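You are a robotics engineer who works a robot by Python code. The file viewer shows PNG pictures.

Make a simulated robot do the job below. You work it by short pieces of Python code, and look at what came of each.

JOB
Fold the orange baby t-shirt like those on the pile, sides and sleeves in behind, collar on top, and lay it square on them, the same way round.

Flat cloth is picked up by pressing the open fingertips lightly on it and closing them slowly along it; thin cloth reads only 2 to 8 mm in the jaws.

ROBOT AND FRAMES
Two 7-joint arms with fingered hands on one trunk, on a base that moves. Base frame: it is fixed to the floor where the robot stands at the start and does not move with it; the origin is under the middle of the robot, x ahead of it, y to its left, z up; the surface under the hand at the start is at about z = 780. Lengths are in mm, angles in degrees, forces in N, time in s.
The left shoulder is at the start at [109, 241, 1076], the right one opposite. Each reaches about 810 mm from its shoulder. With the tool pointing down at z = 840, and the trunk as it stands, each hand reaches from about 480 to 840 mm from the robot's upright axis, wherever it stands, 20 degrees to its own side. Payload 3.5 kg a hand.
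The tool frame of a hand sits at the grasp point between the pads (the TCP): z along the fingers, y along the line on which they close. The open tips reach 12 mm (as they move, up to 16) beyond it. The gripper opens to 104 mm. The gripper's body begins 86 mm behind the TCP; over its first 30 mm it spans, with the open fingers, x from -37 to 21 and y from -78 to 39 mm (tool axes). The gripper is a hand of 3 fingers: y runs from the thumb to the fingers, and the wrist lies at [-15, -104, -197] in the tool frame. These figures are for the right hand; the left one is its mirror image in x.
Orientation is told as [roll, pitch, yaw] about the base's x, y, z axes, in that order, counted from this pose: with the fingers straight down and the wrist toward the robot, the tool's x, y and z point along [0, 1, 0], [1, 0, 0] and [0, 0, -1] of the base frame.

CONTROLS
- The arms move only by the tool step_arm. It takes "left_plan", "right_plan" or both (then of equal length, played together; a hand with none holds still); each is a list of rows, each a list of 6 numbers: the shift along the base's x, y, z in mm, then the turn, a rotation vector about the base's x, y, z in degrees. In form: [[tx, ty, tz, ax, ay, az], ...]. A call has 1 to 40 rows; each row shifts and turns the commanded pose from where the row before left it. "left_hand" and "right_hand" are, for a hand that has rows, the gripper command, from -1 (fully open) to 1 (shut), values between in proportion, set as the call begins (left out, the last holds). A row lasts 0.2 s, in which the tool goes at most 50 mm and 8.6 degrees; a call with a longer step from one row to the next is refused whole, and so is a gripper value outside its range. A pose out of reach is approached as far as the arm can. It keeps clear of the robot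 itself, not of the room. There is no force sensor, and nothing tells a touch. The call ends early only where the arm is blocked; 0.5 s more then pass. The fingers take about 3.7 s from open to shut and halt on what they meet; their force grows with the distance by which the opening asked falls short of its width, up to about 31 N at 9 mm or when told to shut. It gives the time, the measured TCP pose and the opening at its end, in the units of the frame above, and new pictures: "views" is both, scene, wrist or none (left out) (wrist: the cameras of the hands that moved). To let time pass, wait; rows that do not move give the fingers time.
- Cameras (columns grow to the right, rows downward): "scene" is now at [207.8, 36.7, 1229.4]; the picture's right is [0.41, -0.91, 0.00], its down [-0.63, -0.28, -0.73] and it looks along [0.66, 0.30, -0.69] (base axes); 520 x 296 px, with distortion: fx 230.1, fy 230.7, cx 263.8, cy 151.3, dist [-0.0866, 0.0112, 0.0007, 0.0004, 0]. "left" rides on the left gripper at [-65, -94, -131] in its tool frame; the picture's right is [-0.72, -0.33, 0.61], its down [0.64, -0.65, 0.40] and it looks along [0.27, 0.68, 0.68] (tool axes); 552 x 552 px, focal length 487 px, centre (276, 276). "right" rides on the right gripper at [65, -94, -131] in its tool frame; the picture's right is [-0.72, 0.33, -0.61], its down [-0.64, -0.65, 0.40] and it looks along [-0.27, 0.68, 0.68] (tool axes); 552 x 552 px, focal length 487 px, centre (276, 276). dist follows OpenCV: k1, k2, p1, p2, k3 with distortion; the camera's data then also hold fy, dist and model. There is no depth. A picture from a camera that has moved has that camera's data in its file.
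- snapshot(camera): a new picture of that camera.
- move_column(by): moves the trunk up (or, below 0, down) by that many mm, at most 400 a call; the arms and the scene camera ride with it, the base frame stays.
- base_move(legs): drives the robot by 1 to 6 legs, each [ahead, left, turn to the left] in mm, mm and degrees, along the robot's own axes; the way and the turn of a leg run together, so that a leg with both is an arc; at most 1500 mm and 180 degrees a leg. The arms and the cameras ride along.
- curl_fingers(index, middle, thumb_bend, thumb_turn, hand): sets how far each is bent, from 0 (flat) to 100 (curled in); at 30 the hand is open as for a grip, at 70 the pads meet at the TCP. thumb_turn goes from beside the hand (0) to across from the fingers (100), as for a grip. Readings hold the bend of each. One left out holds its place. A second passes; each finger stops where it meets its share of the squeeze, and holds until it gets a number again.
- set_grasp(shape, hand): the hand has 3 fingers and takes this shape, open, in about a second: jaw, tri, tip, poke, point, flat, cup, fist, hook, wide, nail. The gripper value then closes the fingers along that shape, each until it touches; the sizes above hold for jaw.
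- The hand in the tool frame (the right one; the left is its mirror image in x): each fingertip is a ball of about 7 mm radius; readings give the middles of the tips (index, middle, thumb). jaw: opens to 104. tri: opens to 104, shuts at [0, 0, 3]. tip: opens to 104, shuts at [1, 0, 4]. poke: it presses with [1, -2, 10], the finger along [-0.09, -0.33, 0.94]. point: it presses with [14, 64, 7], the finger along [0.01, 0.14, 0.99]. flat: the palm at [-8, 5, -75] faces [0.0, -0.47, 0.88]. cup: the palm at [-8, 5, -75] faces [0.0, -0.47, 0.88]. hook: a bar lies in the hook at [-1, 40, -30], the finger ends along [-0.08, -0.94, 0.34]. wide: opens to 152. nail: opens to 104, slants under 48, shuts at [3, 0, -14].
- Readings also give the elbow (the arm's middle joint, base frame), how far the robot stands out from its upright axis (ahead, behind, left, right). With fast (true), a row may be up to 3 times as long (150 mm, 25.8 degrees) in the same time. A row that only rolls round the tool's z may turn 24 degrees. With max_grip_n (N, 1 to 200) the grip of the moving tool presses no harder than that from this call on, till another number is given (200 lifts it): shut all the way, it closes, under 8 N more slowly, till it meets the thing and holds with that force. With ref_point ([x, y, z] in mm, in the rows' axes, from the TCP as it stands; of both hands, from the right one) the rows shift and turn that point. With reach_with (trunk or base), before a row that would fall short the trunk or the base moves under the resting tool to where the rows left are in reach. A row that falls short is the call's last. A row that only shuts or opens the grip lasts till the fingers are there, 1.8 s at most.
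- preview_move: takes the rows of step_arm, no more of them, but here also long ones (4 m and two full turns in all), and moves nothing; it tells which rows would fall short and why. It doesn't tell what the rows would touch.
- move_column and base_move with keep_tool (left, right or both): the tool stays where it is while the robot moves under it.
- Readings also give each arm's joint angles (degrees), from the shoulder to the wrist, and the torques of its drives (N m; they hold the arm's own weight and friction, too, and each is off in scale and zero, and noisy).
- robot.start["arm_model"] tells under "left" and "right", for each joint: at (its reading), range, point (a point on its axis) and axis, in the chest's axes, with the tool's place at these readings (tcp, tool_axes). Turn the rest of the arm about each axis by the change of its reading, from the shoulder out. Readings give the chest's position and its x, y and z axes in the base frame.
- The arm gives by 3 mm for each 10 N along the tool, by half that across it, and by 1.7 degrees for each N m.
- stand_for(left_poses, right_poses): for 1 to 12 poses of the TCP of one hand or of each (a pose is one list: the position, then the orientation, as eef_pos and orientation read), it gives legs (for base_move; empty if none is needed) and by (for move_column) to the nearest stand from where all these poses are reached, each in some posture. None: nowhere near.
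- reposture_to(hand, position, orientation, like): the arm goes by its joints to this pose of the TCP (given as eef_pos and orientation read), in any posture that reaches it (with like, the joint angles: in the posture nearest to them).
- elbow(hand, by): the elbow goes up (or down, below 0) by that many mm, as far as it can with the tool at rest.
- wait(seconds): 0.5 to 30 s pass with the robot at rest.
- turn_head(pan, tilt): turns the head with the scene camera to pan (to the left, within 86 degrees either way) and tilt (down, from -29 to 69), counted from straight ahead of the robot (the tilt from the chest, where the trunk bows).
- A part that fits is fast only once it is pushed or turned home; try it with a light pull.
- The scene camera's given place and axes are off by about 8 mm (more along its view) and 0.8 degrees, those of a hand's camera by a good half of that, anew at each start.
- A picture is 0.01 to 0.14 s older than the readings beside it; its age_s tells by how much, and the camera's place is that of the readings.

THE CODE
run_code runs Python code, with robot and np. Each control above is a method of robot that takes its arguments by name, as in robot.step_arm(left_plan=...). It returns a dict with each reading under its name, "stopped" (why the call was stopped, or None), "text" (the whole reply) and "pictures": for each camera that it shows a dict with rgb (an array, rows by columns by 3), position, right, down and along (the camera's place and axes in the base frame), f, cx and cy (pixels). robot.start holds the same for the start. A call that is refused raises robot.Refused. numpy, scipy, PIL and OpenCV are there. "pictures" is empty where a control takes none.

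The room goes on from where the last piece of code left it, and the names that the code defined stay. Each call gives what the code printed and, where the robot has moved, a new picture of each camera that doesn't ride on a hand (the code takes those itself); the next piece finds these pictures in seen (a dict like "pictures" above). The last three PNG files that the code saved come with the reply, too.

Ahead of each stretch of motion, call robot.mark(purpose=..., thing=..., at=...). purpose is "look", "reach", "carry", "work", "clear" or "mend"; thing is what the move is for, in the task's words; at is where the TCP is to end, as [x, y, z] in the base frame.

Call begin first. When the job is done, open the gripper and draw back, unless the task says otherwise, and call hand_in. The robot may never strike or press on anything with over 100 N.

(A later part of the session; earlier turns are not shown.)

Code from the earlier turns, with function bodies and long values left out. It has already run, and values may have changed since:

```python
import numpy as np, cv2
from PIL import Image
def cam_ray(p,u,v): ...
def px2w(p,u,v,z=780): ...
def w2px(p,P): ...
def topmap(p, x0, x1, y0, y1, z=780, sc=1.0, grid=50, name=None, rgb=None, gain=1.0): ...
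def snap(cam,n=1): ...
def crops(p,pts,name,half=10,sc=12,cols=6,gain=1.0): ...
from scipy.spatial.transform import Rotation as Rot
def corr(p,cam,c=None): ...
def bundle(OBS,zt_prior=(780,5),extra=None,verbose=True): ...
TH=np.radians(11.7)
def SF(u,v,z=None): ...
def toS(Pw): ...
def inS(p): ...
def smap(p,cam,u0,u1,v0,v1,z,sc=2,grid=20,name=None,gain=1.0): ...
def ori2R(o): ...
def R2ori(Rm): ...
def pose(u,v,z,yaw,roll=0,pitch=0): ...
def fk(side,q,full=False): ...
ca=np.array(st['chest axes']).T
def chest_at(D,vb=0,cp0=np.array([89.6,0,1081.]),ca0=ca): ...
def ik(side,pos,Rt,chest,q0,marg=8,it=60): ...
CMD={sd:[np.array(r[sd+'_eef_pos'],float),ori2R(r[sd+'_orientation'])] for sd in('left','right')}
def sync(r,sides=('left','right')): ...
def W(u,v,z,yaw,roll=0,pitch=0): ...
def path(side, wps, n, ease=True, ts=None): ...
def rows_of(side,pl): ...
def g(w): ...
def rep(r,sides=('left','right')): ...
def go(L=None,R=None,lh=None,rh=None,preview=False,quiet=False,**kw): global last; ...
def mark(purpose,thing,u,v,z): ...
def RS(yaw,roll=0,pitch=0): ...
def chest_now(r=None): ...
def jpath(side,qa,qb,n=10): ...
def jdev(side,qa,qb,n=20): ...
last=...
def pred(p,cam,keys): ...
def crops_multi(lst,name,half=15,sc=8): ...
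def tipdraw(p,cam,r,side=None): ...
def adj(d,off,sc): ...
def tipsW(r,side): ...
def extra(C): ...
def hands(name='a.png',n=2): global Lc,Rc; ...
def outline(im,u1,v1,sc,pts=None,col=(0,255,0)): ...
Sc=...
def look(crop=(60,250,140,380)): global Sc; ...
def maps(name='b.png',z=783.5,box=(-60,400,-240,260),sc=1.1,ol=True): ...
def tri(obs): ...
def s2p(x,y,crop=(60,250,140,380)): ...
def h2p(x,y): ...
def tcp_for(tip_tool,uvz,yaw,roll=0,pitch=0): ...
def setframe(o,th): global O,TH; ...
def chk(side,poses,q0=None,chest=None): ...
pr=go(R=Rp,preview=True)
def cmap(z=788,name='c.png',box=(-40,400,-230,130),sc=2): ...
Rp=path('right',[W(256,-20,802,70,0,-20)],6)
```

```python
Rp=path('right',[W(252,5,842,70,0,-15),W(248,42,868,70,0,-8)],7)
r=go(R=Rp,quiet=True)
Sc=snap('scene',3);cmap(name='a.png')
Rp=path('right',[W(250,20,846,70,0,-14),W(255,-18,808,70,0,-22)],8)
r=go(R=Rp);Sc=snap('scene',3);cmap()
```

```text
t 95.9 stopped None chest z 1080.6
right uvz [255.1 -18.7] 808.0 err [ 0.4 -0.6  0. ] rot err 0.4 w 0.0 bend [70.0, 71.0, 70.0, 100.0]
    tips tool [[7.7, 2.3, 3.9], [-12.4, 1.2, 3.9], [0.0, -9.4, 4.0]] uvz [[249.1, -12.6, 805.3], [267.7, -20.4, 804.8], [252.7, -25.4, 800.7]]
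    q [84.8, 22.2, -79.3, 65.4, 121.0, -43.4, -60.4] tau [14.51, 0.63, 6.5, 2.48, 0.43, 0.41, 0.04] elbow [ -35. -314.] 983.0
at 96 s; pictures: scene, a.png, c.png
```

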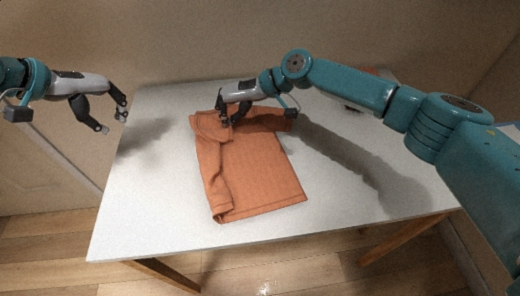

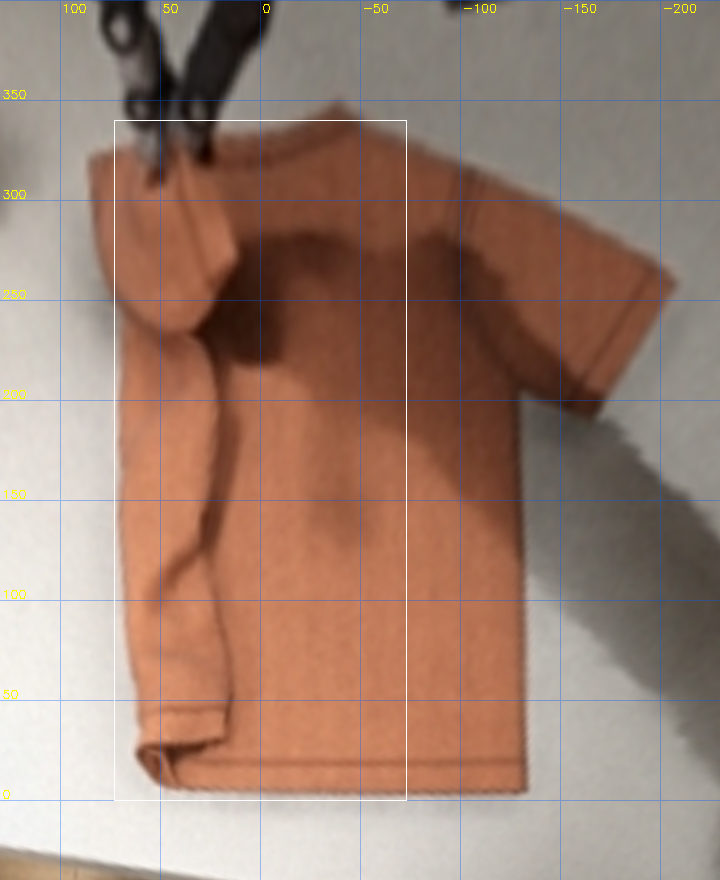

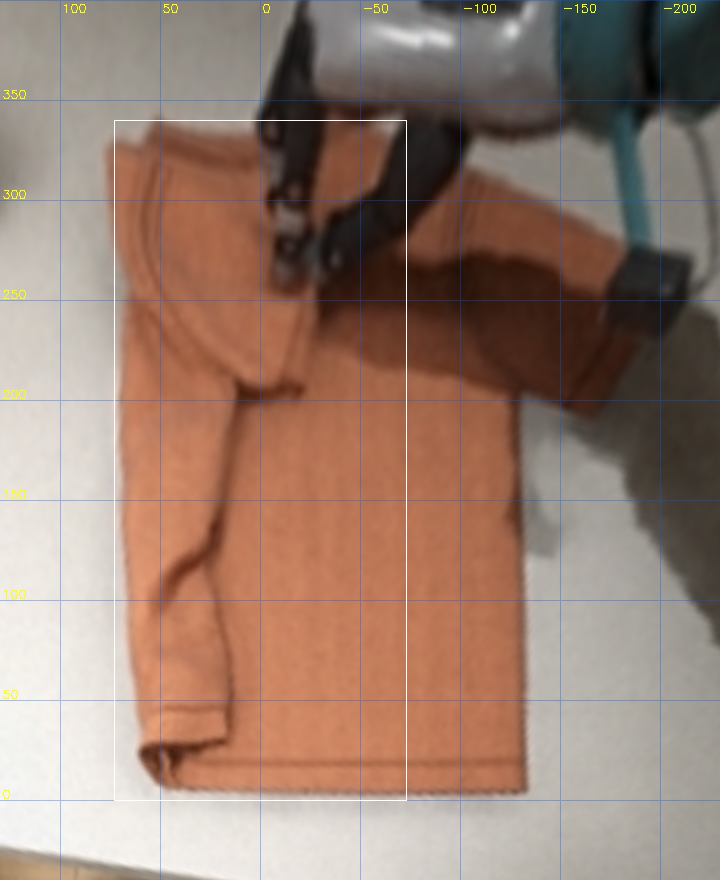

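```python
mark("clear","orange baby t-shirt, left sleeve",255,-60,850)
Rp=[W(255,-18-2.5*i,808+1.0*i,70,0,-22) for i in(1,2,3,4)]
CMD_=list(CMD['right']);CMD['right']=list(Rp[-1]);Rp+=path('right',[W(255,-40,835,70,0,-18),W(250,-110,850,68,0,-8)],8);CMD['right']=CMD_
r=go(R=Rp,rh=g(32));look();cmap()
def chest_for(u,v,dth=0):
    Rz=Rot.from_euler('z',TH+np.radians(dth)).as_matrix();return np.r_[SF(u,v),0]+Rz@np.array([89.6,0,1081.]),Rz@ca
pl=[(252,-205,794,66,0,0),(255,-73,900,75,0,15),(256,20,812,75,0,30),(256,20,812,80,0,40),(256,20,812,90,0,45),(30,-135,794,88,0,0),(30,-50,806,88,0,54)]
chk('right',pl);print();chk('right',pl,chest=chest_for(-350,20))
```

```text
t 98.7 stopped None chest z 1080.2
right uvz [ 250.1 -110.2] 850.2 err [ 0.2 -0.1  0.2] rot err 0.6 w 32.7 bend [57.0, 58.0, 57.0, 100.0]
    tips tool [[5.5, 23.0, 3.9], [-10.8, 23.3, 3.1], [-0.6, -24.7, 2.3]] uvz [[253.6, -86.5, 849.7], [268.8, -92.3, 850.5], [241.8, -132.8, 844.3]]
    q [96.8, 29.7, -85.1, 68.2, 116.6, -55.3, -50.2] tau [13.87, 0.73, 6.57, 1.49, 0.48, 0.49, 0.06] elbow [ -41. -350.] 1041.0
right (252, -205, 794, 66, 0, 0) err 0.0 [ 94.  32. -87.  58. 116. -61. -59.] elbow [ -49. -359.] 1028.0
right (255, -73, 900, 75, 0, 15) err 0.0 [110.   8. -93.  48. 111. -76. -46.] elbow [   4. -244.] 1104.0
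right (256, 20, 812, 75, 0, 30) err 16.4 [100. -23. -90.  13.  92. -80. -49.] elbow [ -7. -83.] 1055.0
right (256, 20, 812, 80, 0, 40) err 34.2 [100. -23. -90.  19.  84. -85. -47.] elbow [ -7. -83.] 1053.0
right (256, 20, 812, 90, 0, 45) err 37.6 [ 99. -23. -90.  23.  79. -87. -53.] elbow [ -7. -83.] 1050.0
right (30, -135, 794, 88, 0, 0) err 0.0 [ 74.  54. -69. 118.  96. -65. -42.] elbow [-155. -439.] 983.0
right (30, -50, 806, 88, 0, 54) err 0.0 [  95.    5.  -93.  100.   79. -105.   -2.] elbow [   3. -228.] 1023.0

right (252, -205, 794, 66, 0, 0) err 0.0 [ 94.  49. -90.  81. 110. -52. -44.] elbow [ -24. -429.] 1037.0
right (255, -73, 900, 75, 0, 15) err 0.0 [112.  23. -95.  70. 108. -71. -30.] elbow [  46. -310.] 1111.0
right (256, 20, 812, 75, 0, 30) err 0.0 [ 104.   -9. -102.   35.  103.  -77.  -32.] elbow [  52. -146.] 1066.0
right (256, 20, 812, 80, 0, 40) err 9.2 [ 99. -23. -90.  12.  85. -87. -45.] elbow [ 24. -76.] 1053.0
right (256, 20, 812, 90, 0, 45) err 13.2 [ 99. -23. -90.  16.  80. -89. -51.] elbow [ 24. -76.] 1050.0
right (30, -135, 794, 88, 0, 0) err 0.0 [ 57.  60. -54. 131.  86. -65. -29.] elbow [-114. -471.] 962.0
right (30, -50, 806, 88, 0, 54) err 0.0 [  92.    8.  -91.  105.   80. -107.    9.] elbow [  55. -232.] 1011.0
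at 99 s; pictures: scene, a.png, b.png, c.png
```

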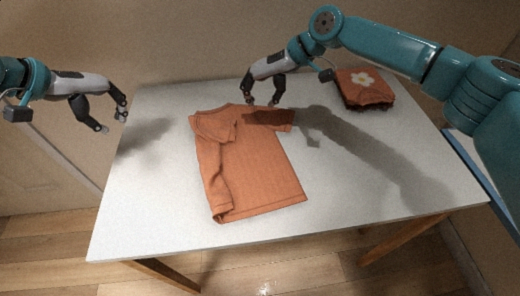

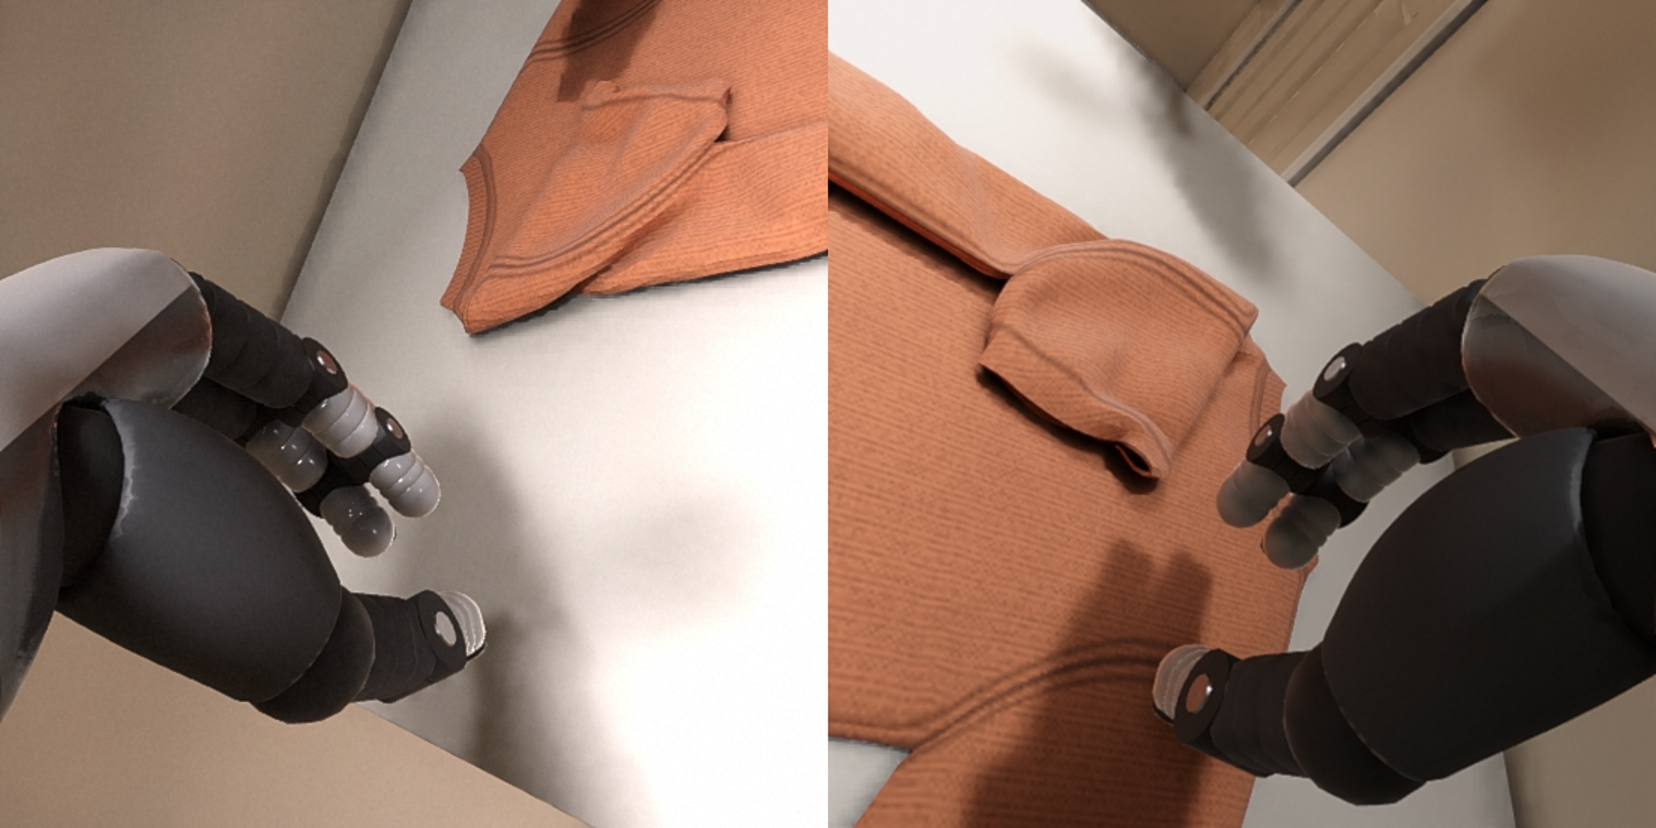

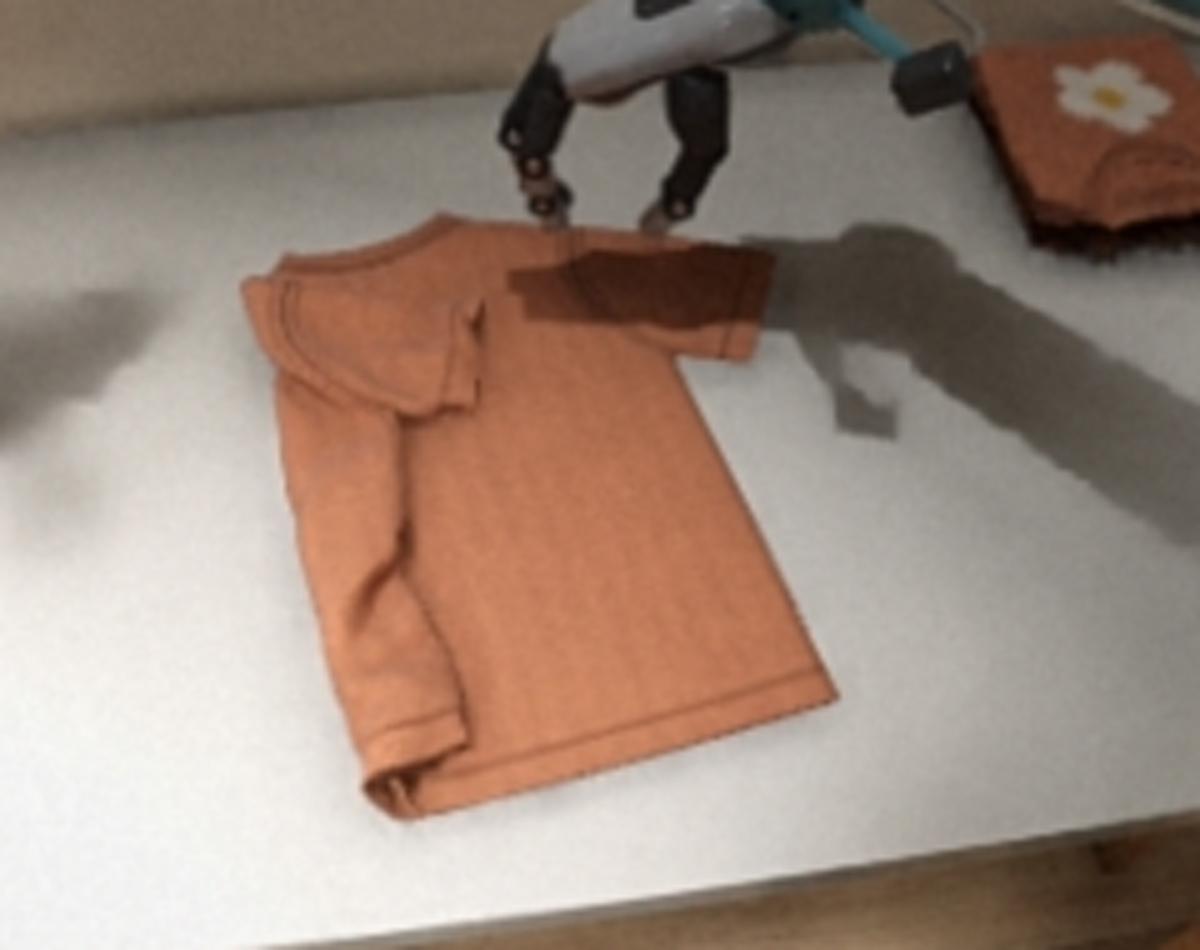

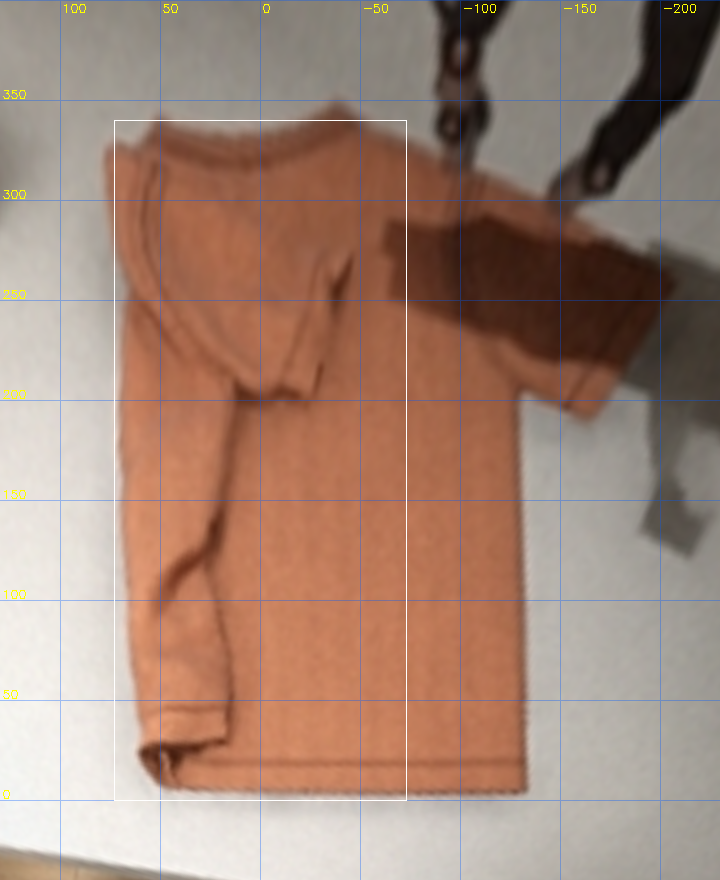

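```python
def leg_to(xy,heading):
    x,y,h=last['robot x, y, heading'];d=np.array(xy)-[x,y];dh=heading-h;a=np.radians(h+dh/2)
    k=1 if abs(dh)<1e-3 else np.radians(dh/2)/np.sin(np.radians(dh/2))
    return [float(k*(d[0]*np.cos(a)+d[1]*np.sin(a))),float(k*(-d[0]*np.sin(a)+d[1]*np.cos(a))),float(dh)]
pl=[(252,-205,794,66,0,0),(255,-73,900,75,0,15),(256,20,812,80,0,35),(256,20,812,85,0,40),(30,-135,794,88,0,0),(30,-50,806,88,0,54)]
chk('right',pl,chest=chest_for(-328,25))
leg=leg_to(SF(-328,25),np.degrees(TH));print(leg)
mark("reach","orange baby t-shirt, right sleeve",250,-200,800)
r=robot.base_move(legs=[leg],keep_tool='right');last=r;print(r['stopped'],r['robot x, y, heading'],toS(r['robot x, y, heading'][:2]));rep(r);sync(r)
Rp=path('right',[W(250,-180,835,66,0,-3),W(248,-198,815,64,0,0)],7)
pr=go(R=Rp,preview=True)
if 'every row is in reach' in pr['text']:
    r=go(R=Rp);hands();Sc=snap('scene',3)
    ims=[smap(p_,c,150,350,-280,-80,783.5,sc=3.5) for p_,c in((Sc,'scene'),(Rc,'right'))];Image.fromarray(np.hstack(ims)).save('c.png')
```

```text
right (252, -205, 794, 66, 0, 0) err 0.0 [ 94.  53. -91.  87. 108. -50. -42.] elbow [ -18. -439.] 1039.0
right (255, -73, 900, 75, 0, 15) err 0.0 [112.  27. -95.  78. 106. -70. -25.] elbow [  61. -325.] 1112.0
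right (256, 20, 812, 80, 0, 35) err 0.0 [ 105.   -8. -103.   43.  101.  -79.  -30.] elbow [  76. -148.] 1071.0
right (256, 20, 812, 85, 0, 40) err 0.0 [ 104.  -13. -105.   35.  100.  -84.  -37.] elbow [  68. -120.] 1067.0
right (30, -135, 794, 88, 0, 0) err 0.0 [  98.   68. -103.  135.   91.  -44.  -27.] elbow [ -80. -484.] 1054.0
right (30, -50, 806, 88, 0, 54) err 0.0 [ 110.    5. -109.  110.   94.  -87.   15.] elbow [  83. -215.] 1097.0
[34.81931969291749, -44.25898464002149, 9.058255147435059]
None [132.1, 148.3, 20.9] [-334.18708344   23.19233973]
t 100.6 stopped None chest z 1080.8
left uvz [230.4 256.8] 899.2 err [-14.7  39.2  -0.8] rot err 9.1 w 24.3 bend [62.0, 61.0, 61.0, 100.0]
    tips tool [[-6.4, 19.8, 3.5], [11.5, 18.9, 3.5], [0.1, -18.9, 3.1]] uvz [[241.2, 239.1, 895.7], [252.2, 253.2, 895.8], [216.2, 269.3, 896.1]]
    q [85.6, 59.0, -61.8, 107.2, 81.2, -67.1, 4.4] tau [11.09, 2.04, 5.55, 1.05, -0.19, 0.5, 0.08] elbow [-50. 507.] 1031.0
right uvz [ 249.5 -112.8] 850.6 err [ 0.6 -2.8  0.6] rot err 0.4 w 32.7 bend [57.0, 58.0, 57.0, 100.0]
    tips tool [[5.5, 23.0, 3.9], [-10.8, 23.3, 3.1], [-0.6, -24.7, 2.3]] uvz [[253.0, -89.1, 850.0], [268.2, -95.0, 850.8], [241.2, -135.5, 844.8]]
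    q [98.8, 47.2, -90.3, 93.0, 108.3, -45.1, -32.3] tau [11.95, 0.09, 7.69, 0.84, 0.46, 0.44, -0.02] elbow [   2. -420.] 1054.0
right_plan 7 max step 18.1 1.7
every row is in reach
right fingertips at the last pose, as now bent (base frame): [[751.0, 175.0, 811.0], [768.0, 174.0, 811.0], [753.0, 128.0, 812.0]]
t 103.1 stopped None chest z 1080.1
right uvz [ 248.6 -197.2] 815.0 err [0.3 0.9 0. ] rot err 0.2 w 32.7 bend [57.0, 58.0, 57.0, 100.0]
    tips tool [[5.5, 23.0, 3.9], [-10.8, 23.3, 3.1], [-0.6, -24.7, 2.3]] uvz [[253.8, -174.2, 811.1], [268.6, -181.1, 811.9], [238.3, -219.7, 812.7]]
    q [98.6, 53.1, -93.3, 90.3, 106.8, -49.9, -35.1] tau [12.02, 0.15, 7.06, 1.32, 0.3, 0.44, 0.15] elbow [ -20. -442.] 1053.0
at 103 s; pictures: scene, a.png, c.png
```

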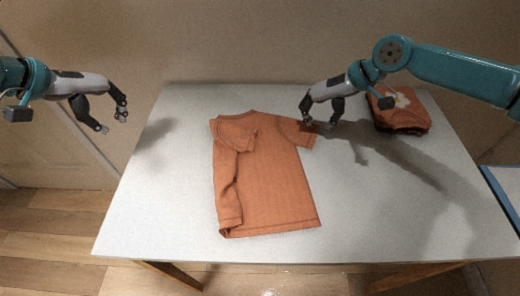

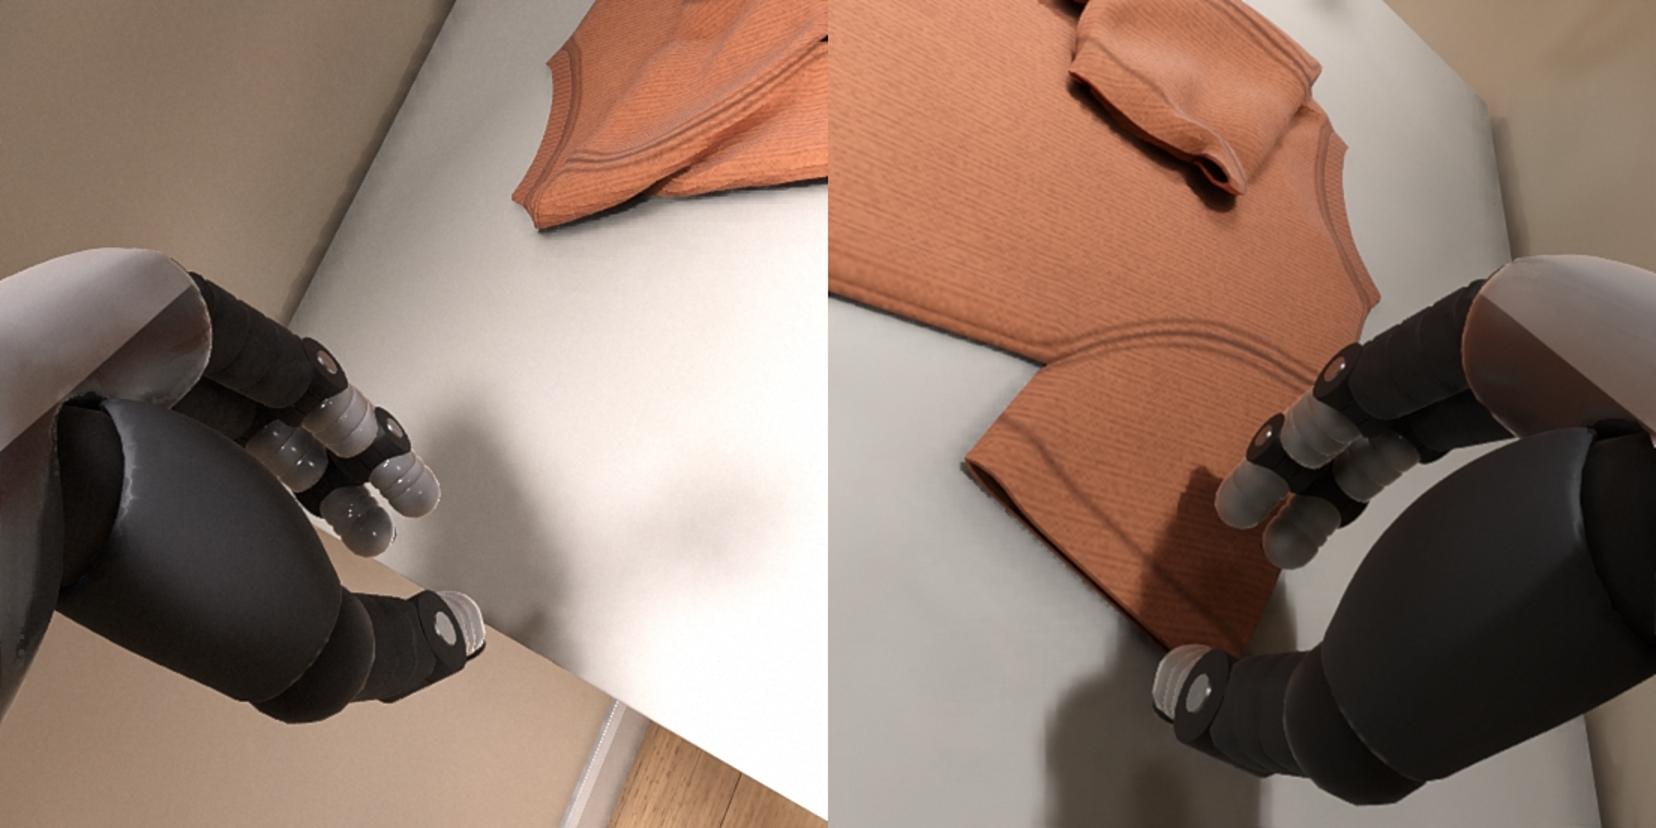

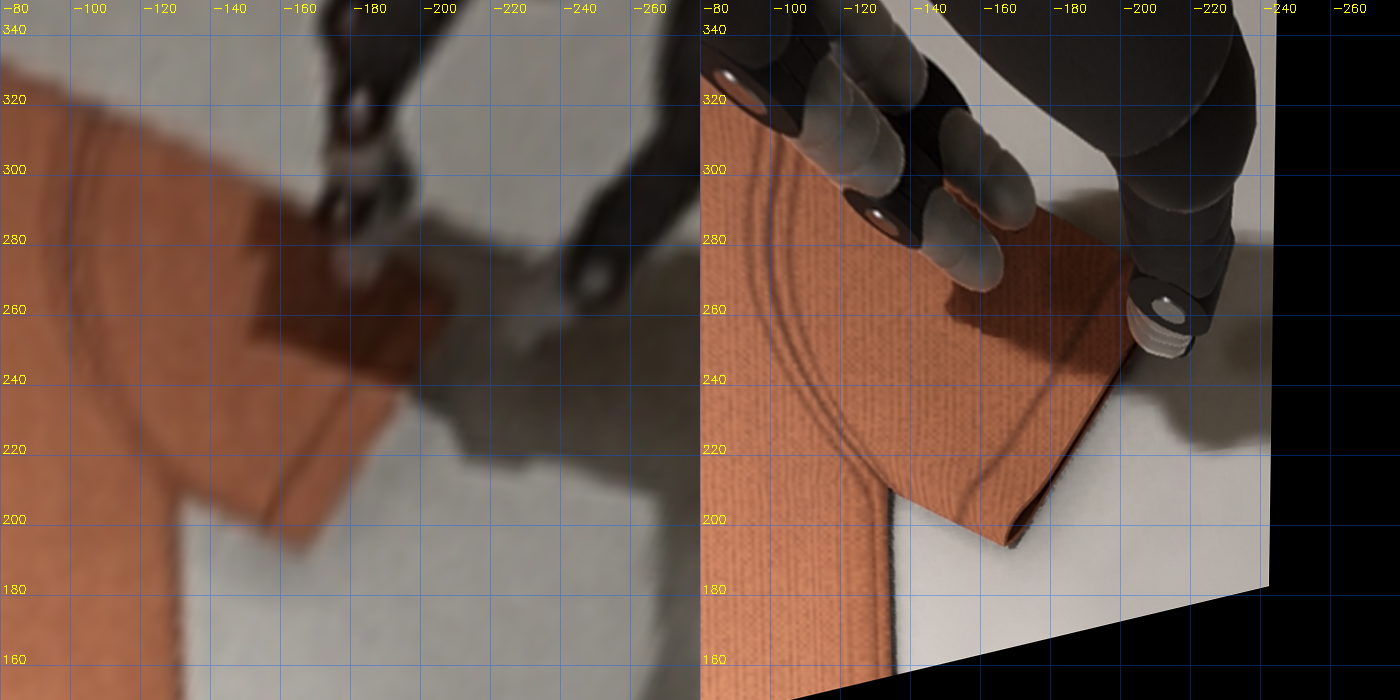

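```python
mark("reach","orange baby t-shirt, right sleeve",258,-192,792)
r=go(R=path('right',[W(257,-193,799,62,0,-3),W(258,-192,791.7,62,0,-3)],6,ts=[0.65,1]))
mark("work","orange baby t-shirt, pinch right cuff",265,-178,792)
d=np.array([np.cos(np.radians(62)),np.sin(np.radians(62))])
Rp=[W(*(np.array([258,-192])+d*min((i+1)*2.8,15.5)),791.7,62,0,-2) for i in range(8)]
r=go(R=Rp,rh=1)
mark("work","orange baby t-shirt, fold right side in",262,-168,835)
r=go(R=path('right',[W(264,-178,808,63,0,0),W(262,-168,835,66,0,4)],5));look()
```

```text
t 104.8 stopped None chest z 1080.1
right uvz [ 258.2 -191.2] 792.8 err [-0.1  0.8  1.1] rot err 0.3 w 32.7 bend [57.0, 58.0, 57.0, 100.0]
    tips tool [[5.5, 23.0, 3.9], [-10.8, 23.3, 3.1], [-0.6, -24.7, 2.3]] uvz [[264.2, -168.2, 790.0], [278.7, -175.5, 790.8], [247.3, -213.2, 789.3]]
    q [94.5, 52.0, -92.4, 88.0, 107.1, -45.1, -36.8] tau [11.38, 1.07, 6.5, 1.42, 0.15, 0.44, 0.02] elbow [ -17. -439.] 1038.0
t 106.7 stopped None chest z 1080.1
right uvz [ 265.5 -176.6] 793.3 err [-0.4  1.7  1.6] rot err 0.3 w 0.0 bend [70.0, 71.0, 70.0, 100.0]
    tips tool [[5.4, 1.0, 3.5], [-8.4, 1.7, 3.5], [-0.5, -11.3, 4.3]] uvz [[261.2, -173.1, 789.9], [273.7, -178.9, 789.8], [260.7, -186.7, 788.6]]
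    q [95.0, 49.0, -92.5, 86.2, 105.9, -45.6, -34.8] tau [10.94, 0.41, 5.89, 1.56, 0.19, 0.07, 0.02] elbow [  -7. -428.] 1038.0
t 108.4 stopped None chest z 1080.8
right uvz [ 261.9 -166.8] 834.9 err [-0.6  1.1 -0.1] rot err 0.3 w 0.0 bend [70.0, 72.0, 70.0, 100.0]
    tips tool [[6.3, 2.3, 4.6], [-10.6, -1.4, 3.2], [-0.1, -10.8, 3.9]] uvz [[256.9, -162.4, 830.1], [270.9, -172.6, 831.8], [257.4, -176.9, 831.7]]
    q [102.6, 45.5, -94.3, 85.9, 105.8, -54.9, -31.5] tau [12.22, 0.18, 7.61, 0.81, 0.32, 0.42, -0.03] elbow [   9. -413.] 1066.0
at 109 s; pictures: scene, a.png, b.png
```

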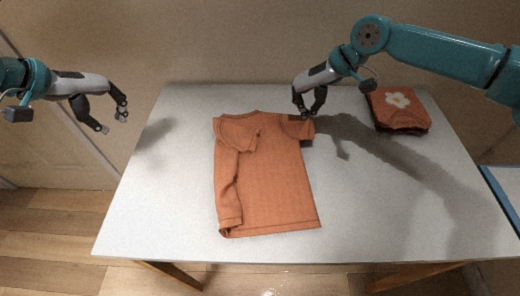

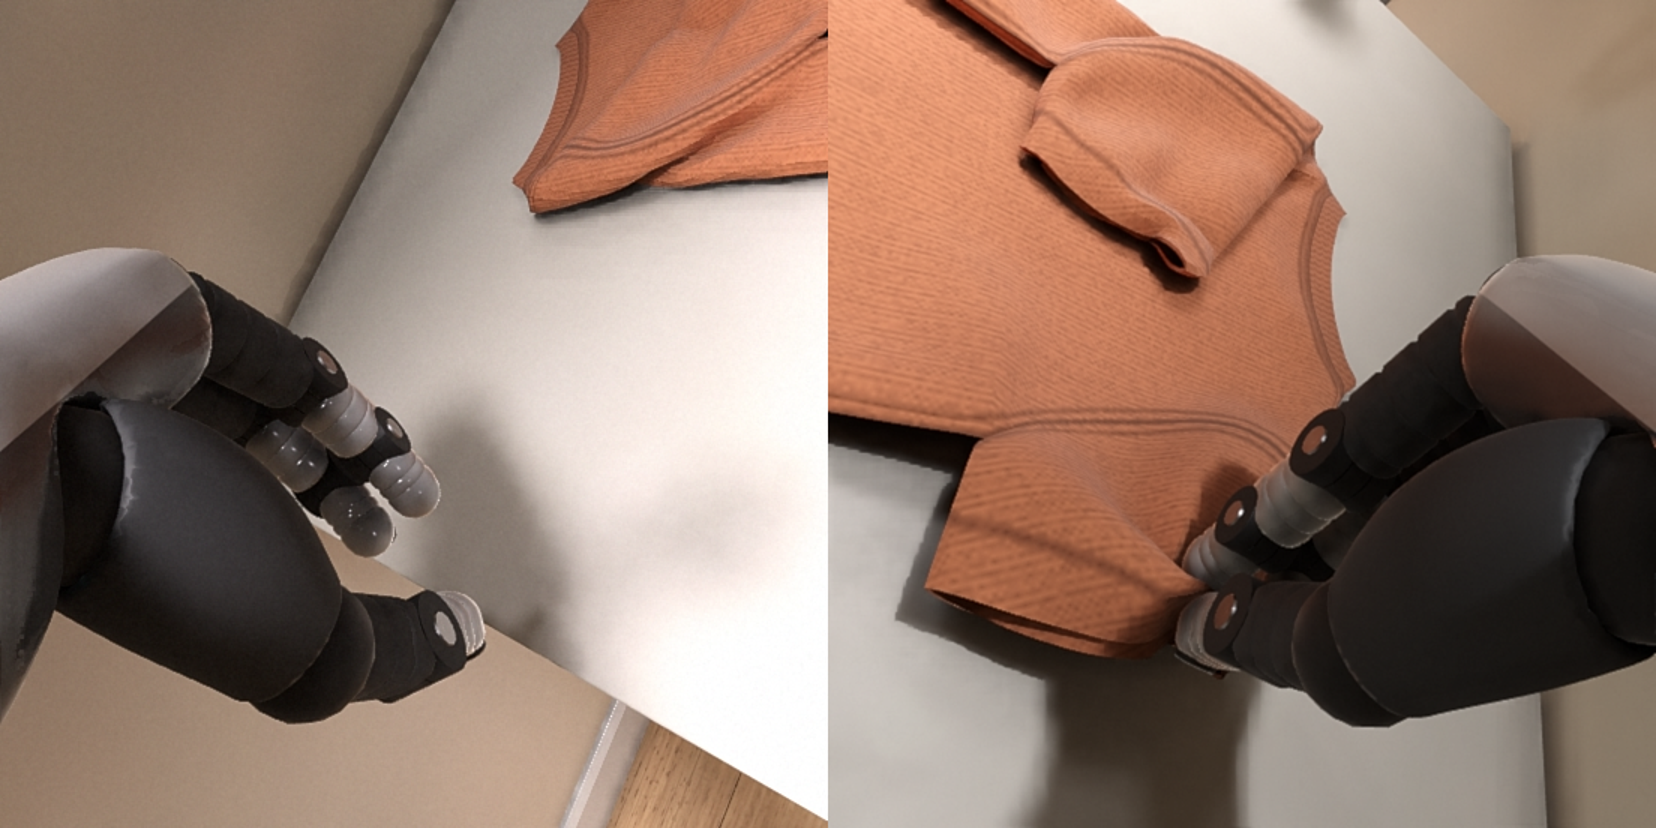

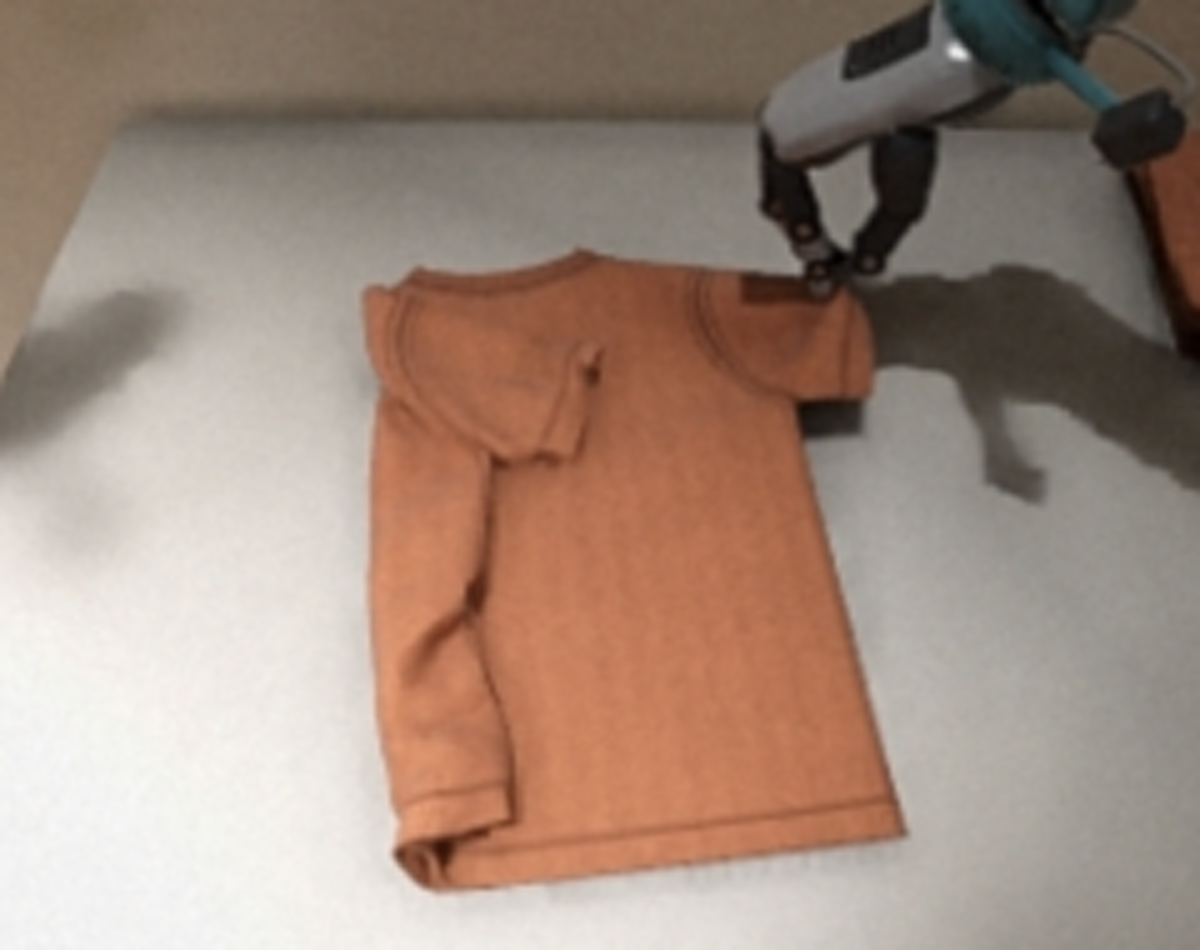

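```python
mark("work","orange baby t-shirt, fold right side in",256,8,832)
Rp=path('right',[W(260,-135,868,72,0,15),W(259,-82,888,78,0,28),W(257,-28,870,83,0,37),W(256,8,832,85,0,40)],15)
pr=go(R=Rp,preview=True)
if 'every row is in reach' in pr['text']:
    r=go(R=Rp);look();cmap()
```

```text
right_plan 15 max step 19.3 4.5
every row is in reach
right fingertips at the last pose, as now bent (base frame): [[682.0, 344.0, 827.0], [699.0, 348.0, 830.0], [691.0, 336.0, 836.0]]
t 112.0 stopped None chest z 1081.4
right uvz [255.6   9.2] 831.8 err [-0.8  1.  -0.2] rot err 0.2 w 0.0 bend [70.0, 72.0, 70.0, 100.0]
    tips tool [[6.9, 1.3, 4.5], [-10.6, -1.4, 3.2], [-0.9, -10.0, 4.4]] uvz [[248.6, 7.9, 827.5], [265.9, 5.2, 830.3], [255.6, -1.3, 834.8]]
    q [102.6, -10.8, -93.7, 37.4, 89.7, -88.8, -36.8] tau [13.63, 0.31, 4.35, 1.13, 0.09, -0.04, -0.02] elbow [  68. -134.] 1066.0
at 112 s; pictures: scene, a.png, b.png, c.png
```

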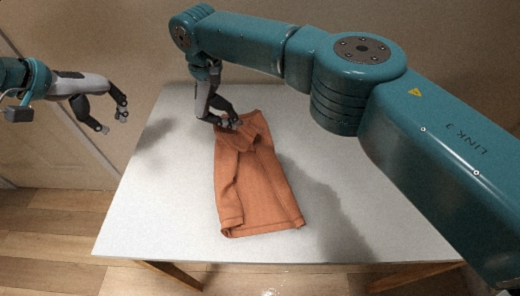

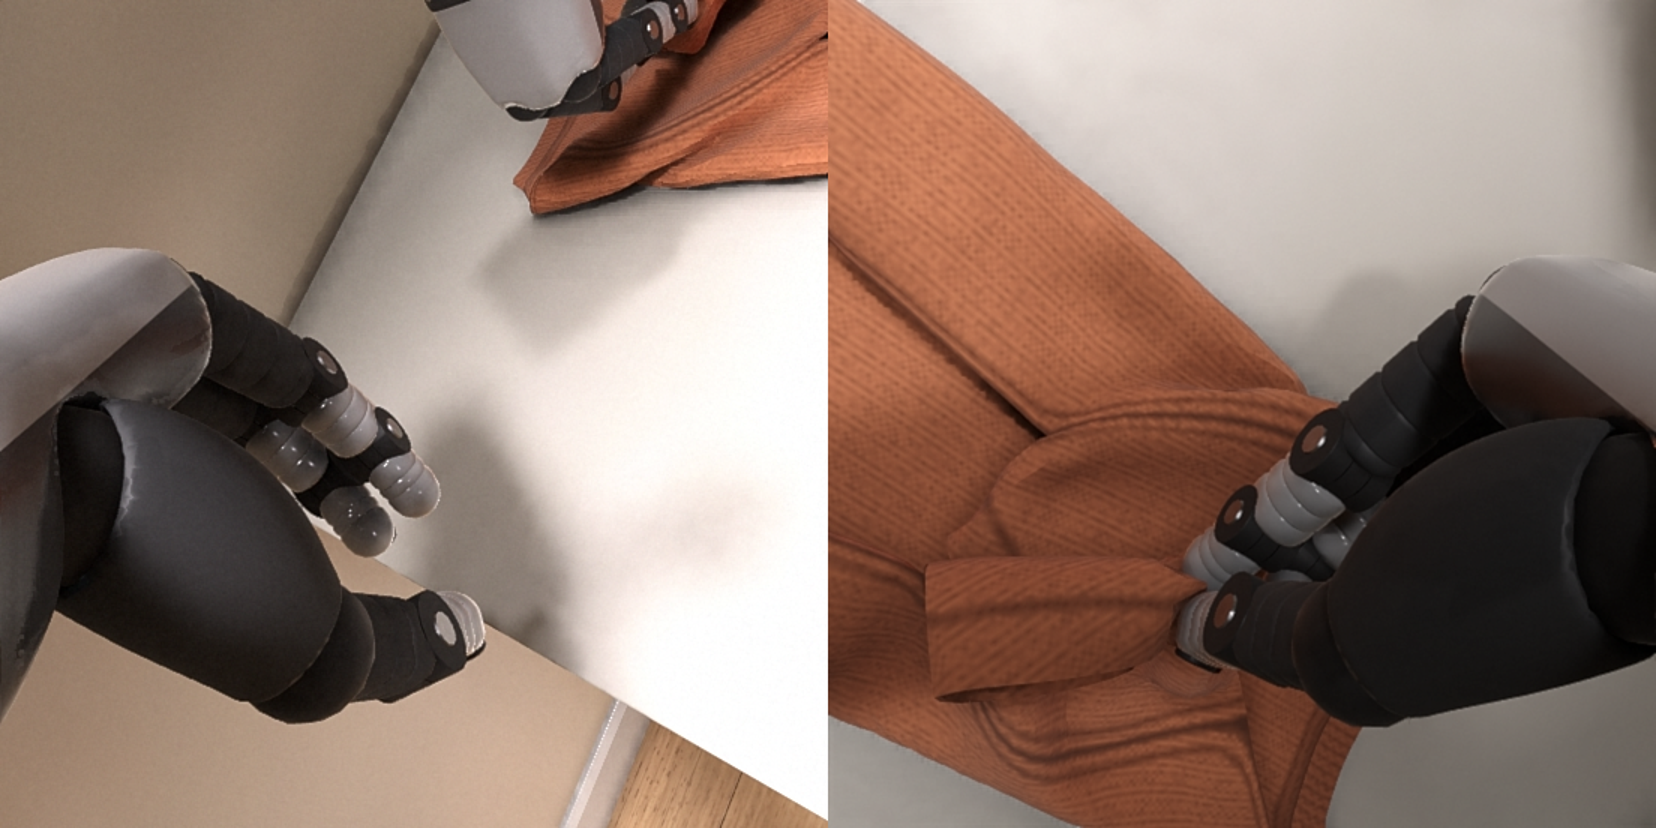

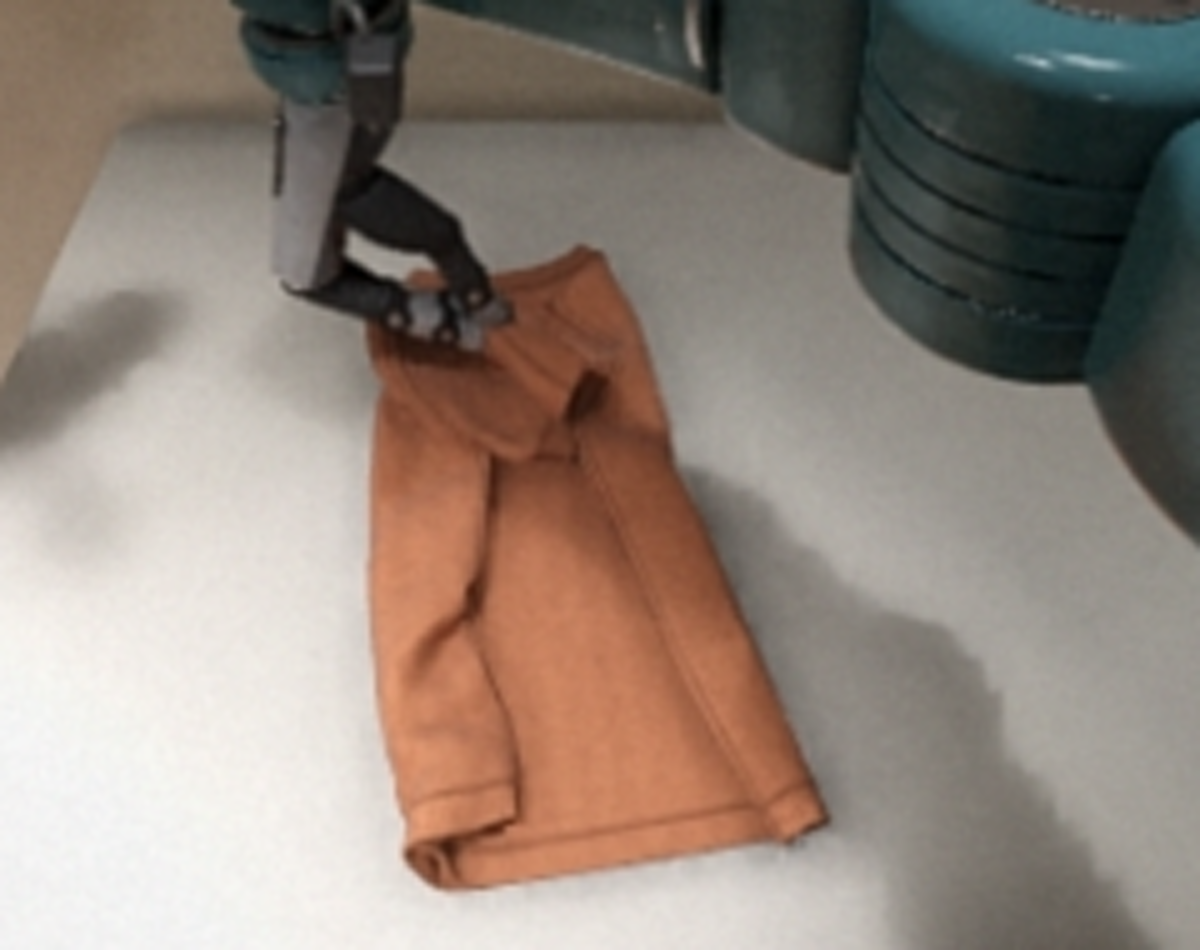

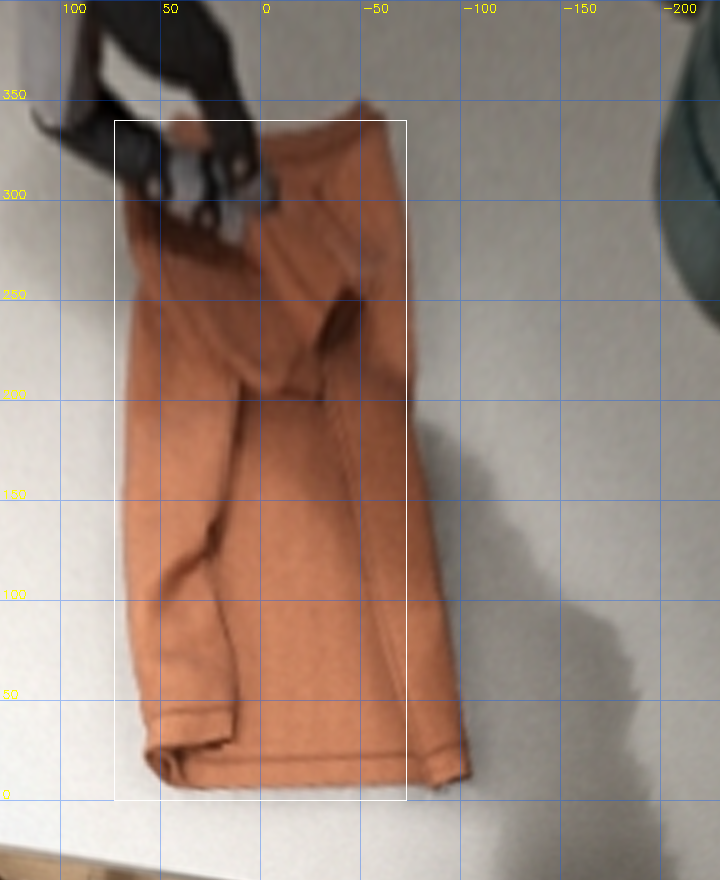

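```python
mark("clear","orange baby t-shirt, right sleeve",254,32,834)
Rp=[W(256,10+2.2*i,831+0.3*i,85,0,40-0.6*i) for i in range(1,6)]
CMD_=list(CMD['right']);CMD['right']=list(Rp[-1]);Rp+=path('right',[W(254,40,833,83,0,28)],4);CMD['right']=CMD_
pr=go(R=Rp,preview=True)
if 'every row is in reach' in pr['text']:
    r=go(R=Rp,rh=g(24));look();cmap()
```

```text
right_plan 9 max step 6.1 2.9
every row is in reach
right fingertips at the last pose, as now bent (base frame): [[668.0, 375.0, 828.0], [686.0, 377.0, 831.0], [677.0, 366.0, 834.0]]
t 114.2 stopped None chest z 1081.4
right uvz [253.8  41.3] 833.2 err [-0.7  1.2  0.2] rot err 0.2 w 25.5 bend [60.0, 61.0, 60.0, 100.0]
    tips tool [[6.3, 20.1, 4.6], [-10.8, 19.7, 3.9], [-0.2, -19.1, 3.1]] uvz [[249.5, 57.6, 819.7], [266.5, 55.4, 820.5], [251.7, 23.1, 839.4]]
    q [101.3, -5.6, -88.2, 46.1, 91.0, -81.7, -31.5] tau [13.69, 0.21, 5.33, 1.42, 0.18, 0.12, 0.03] elbow [  74. -161.] 1061.0
at 114 s; pictures: scene, a.png, b.png, c.png
```

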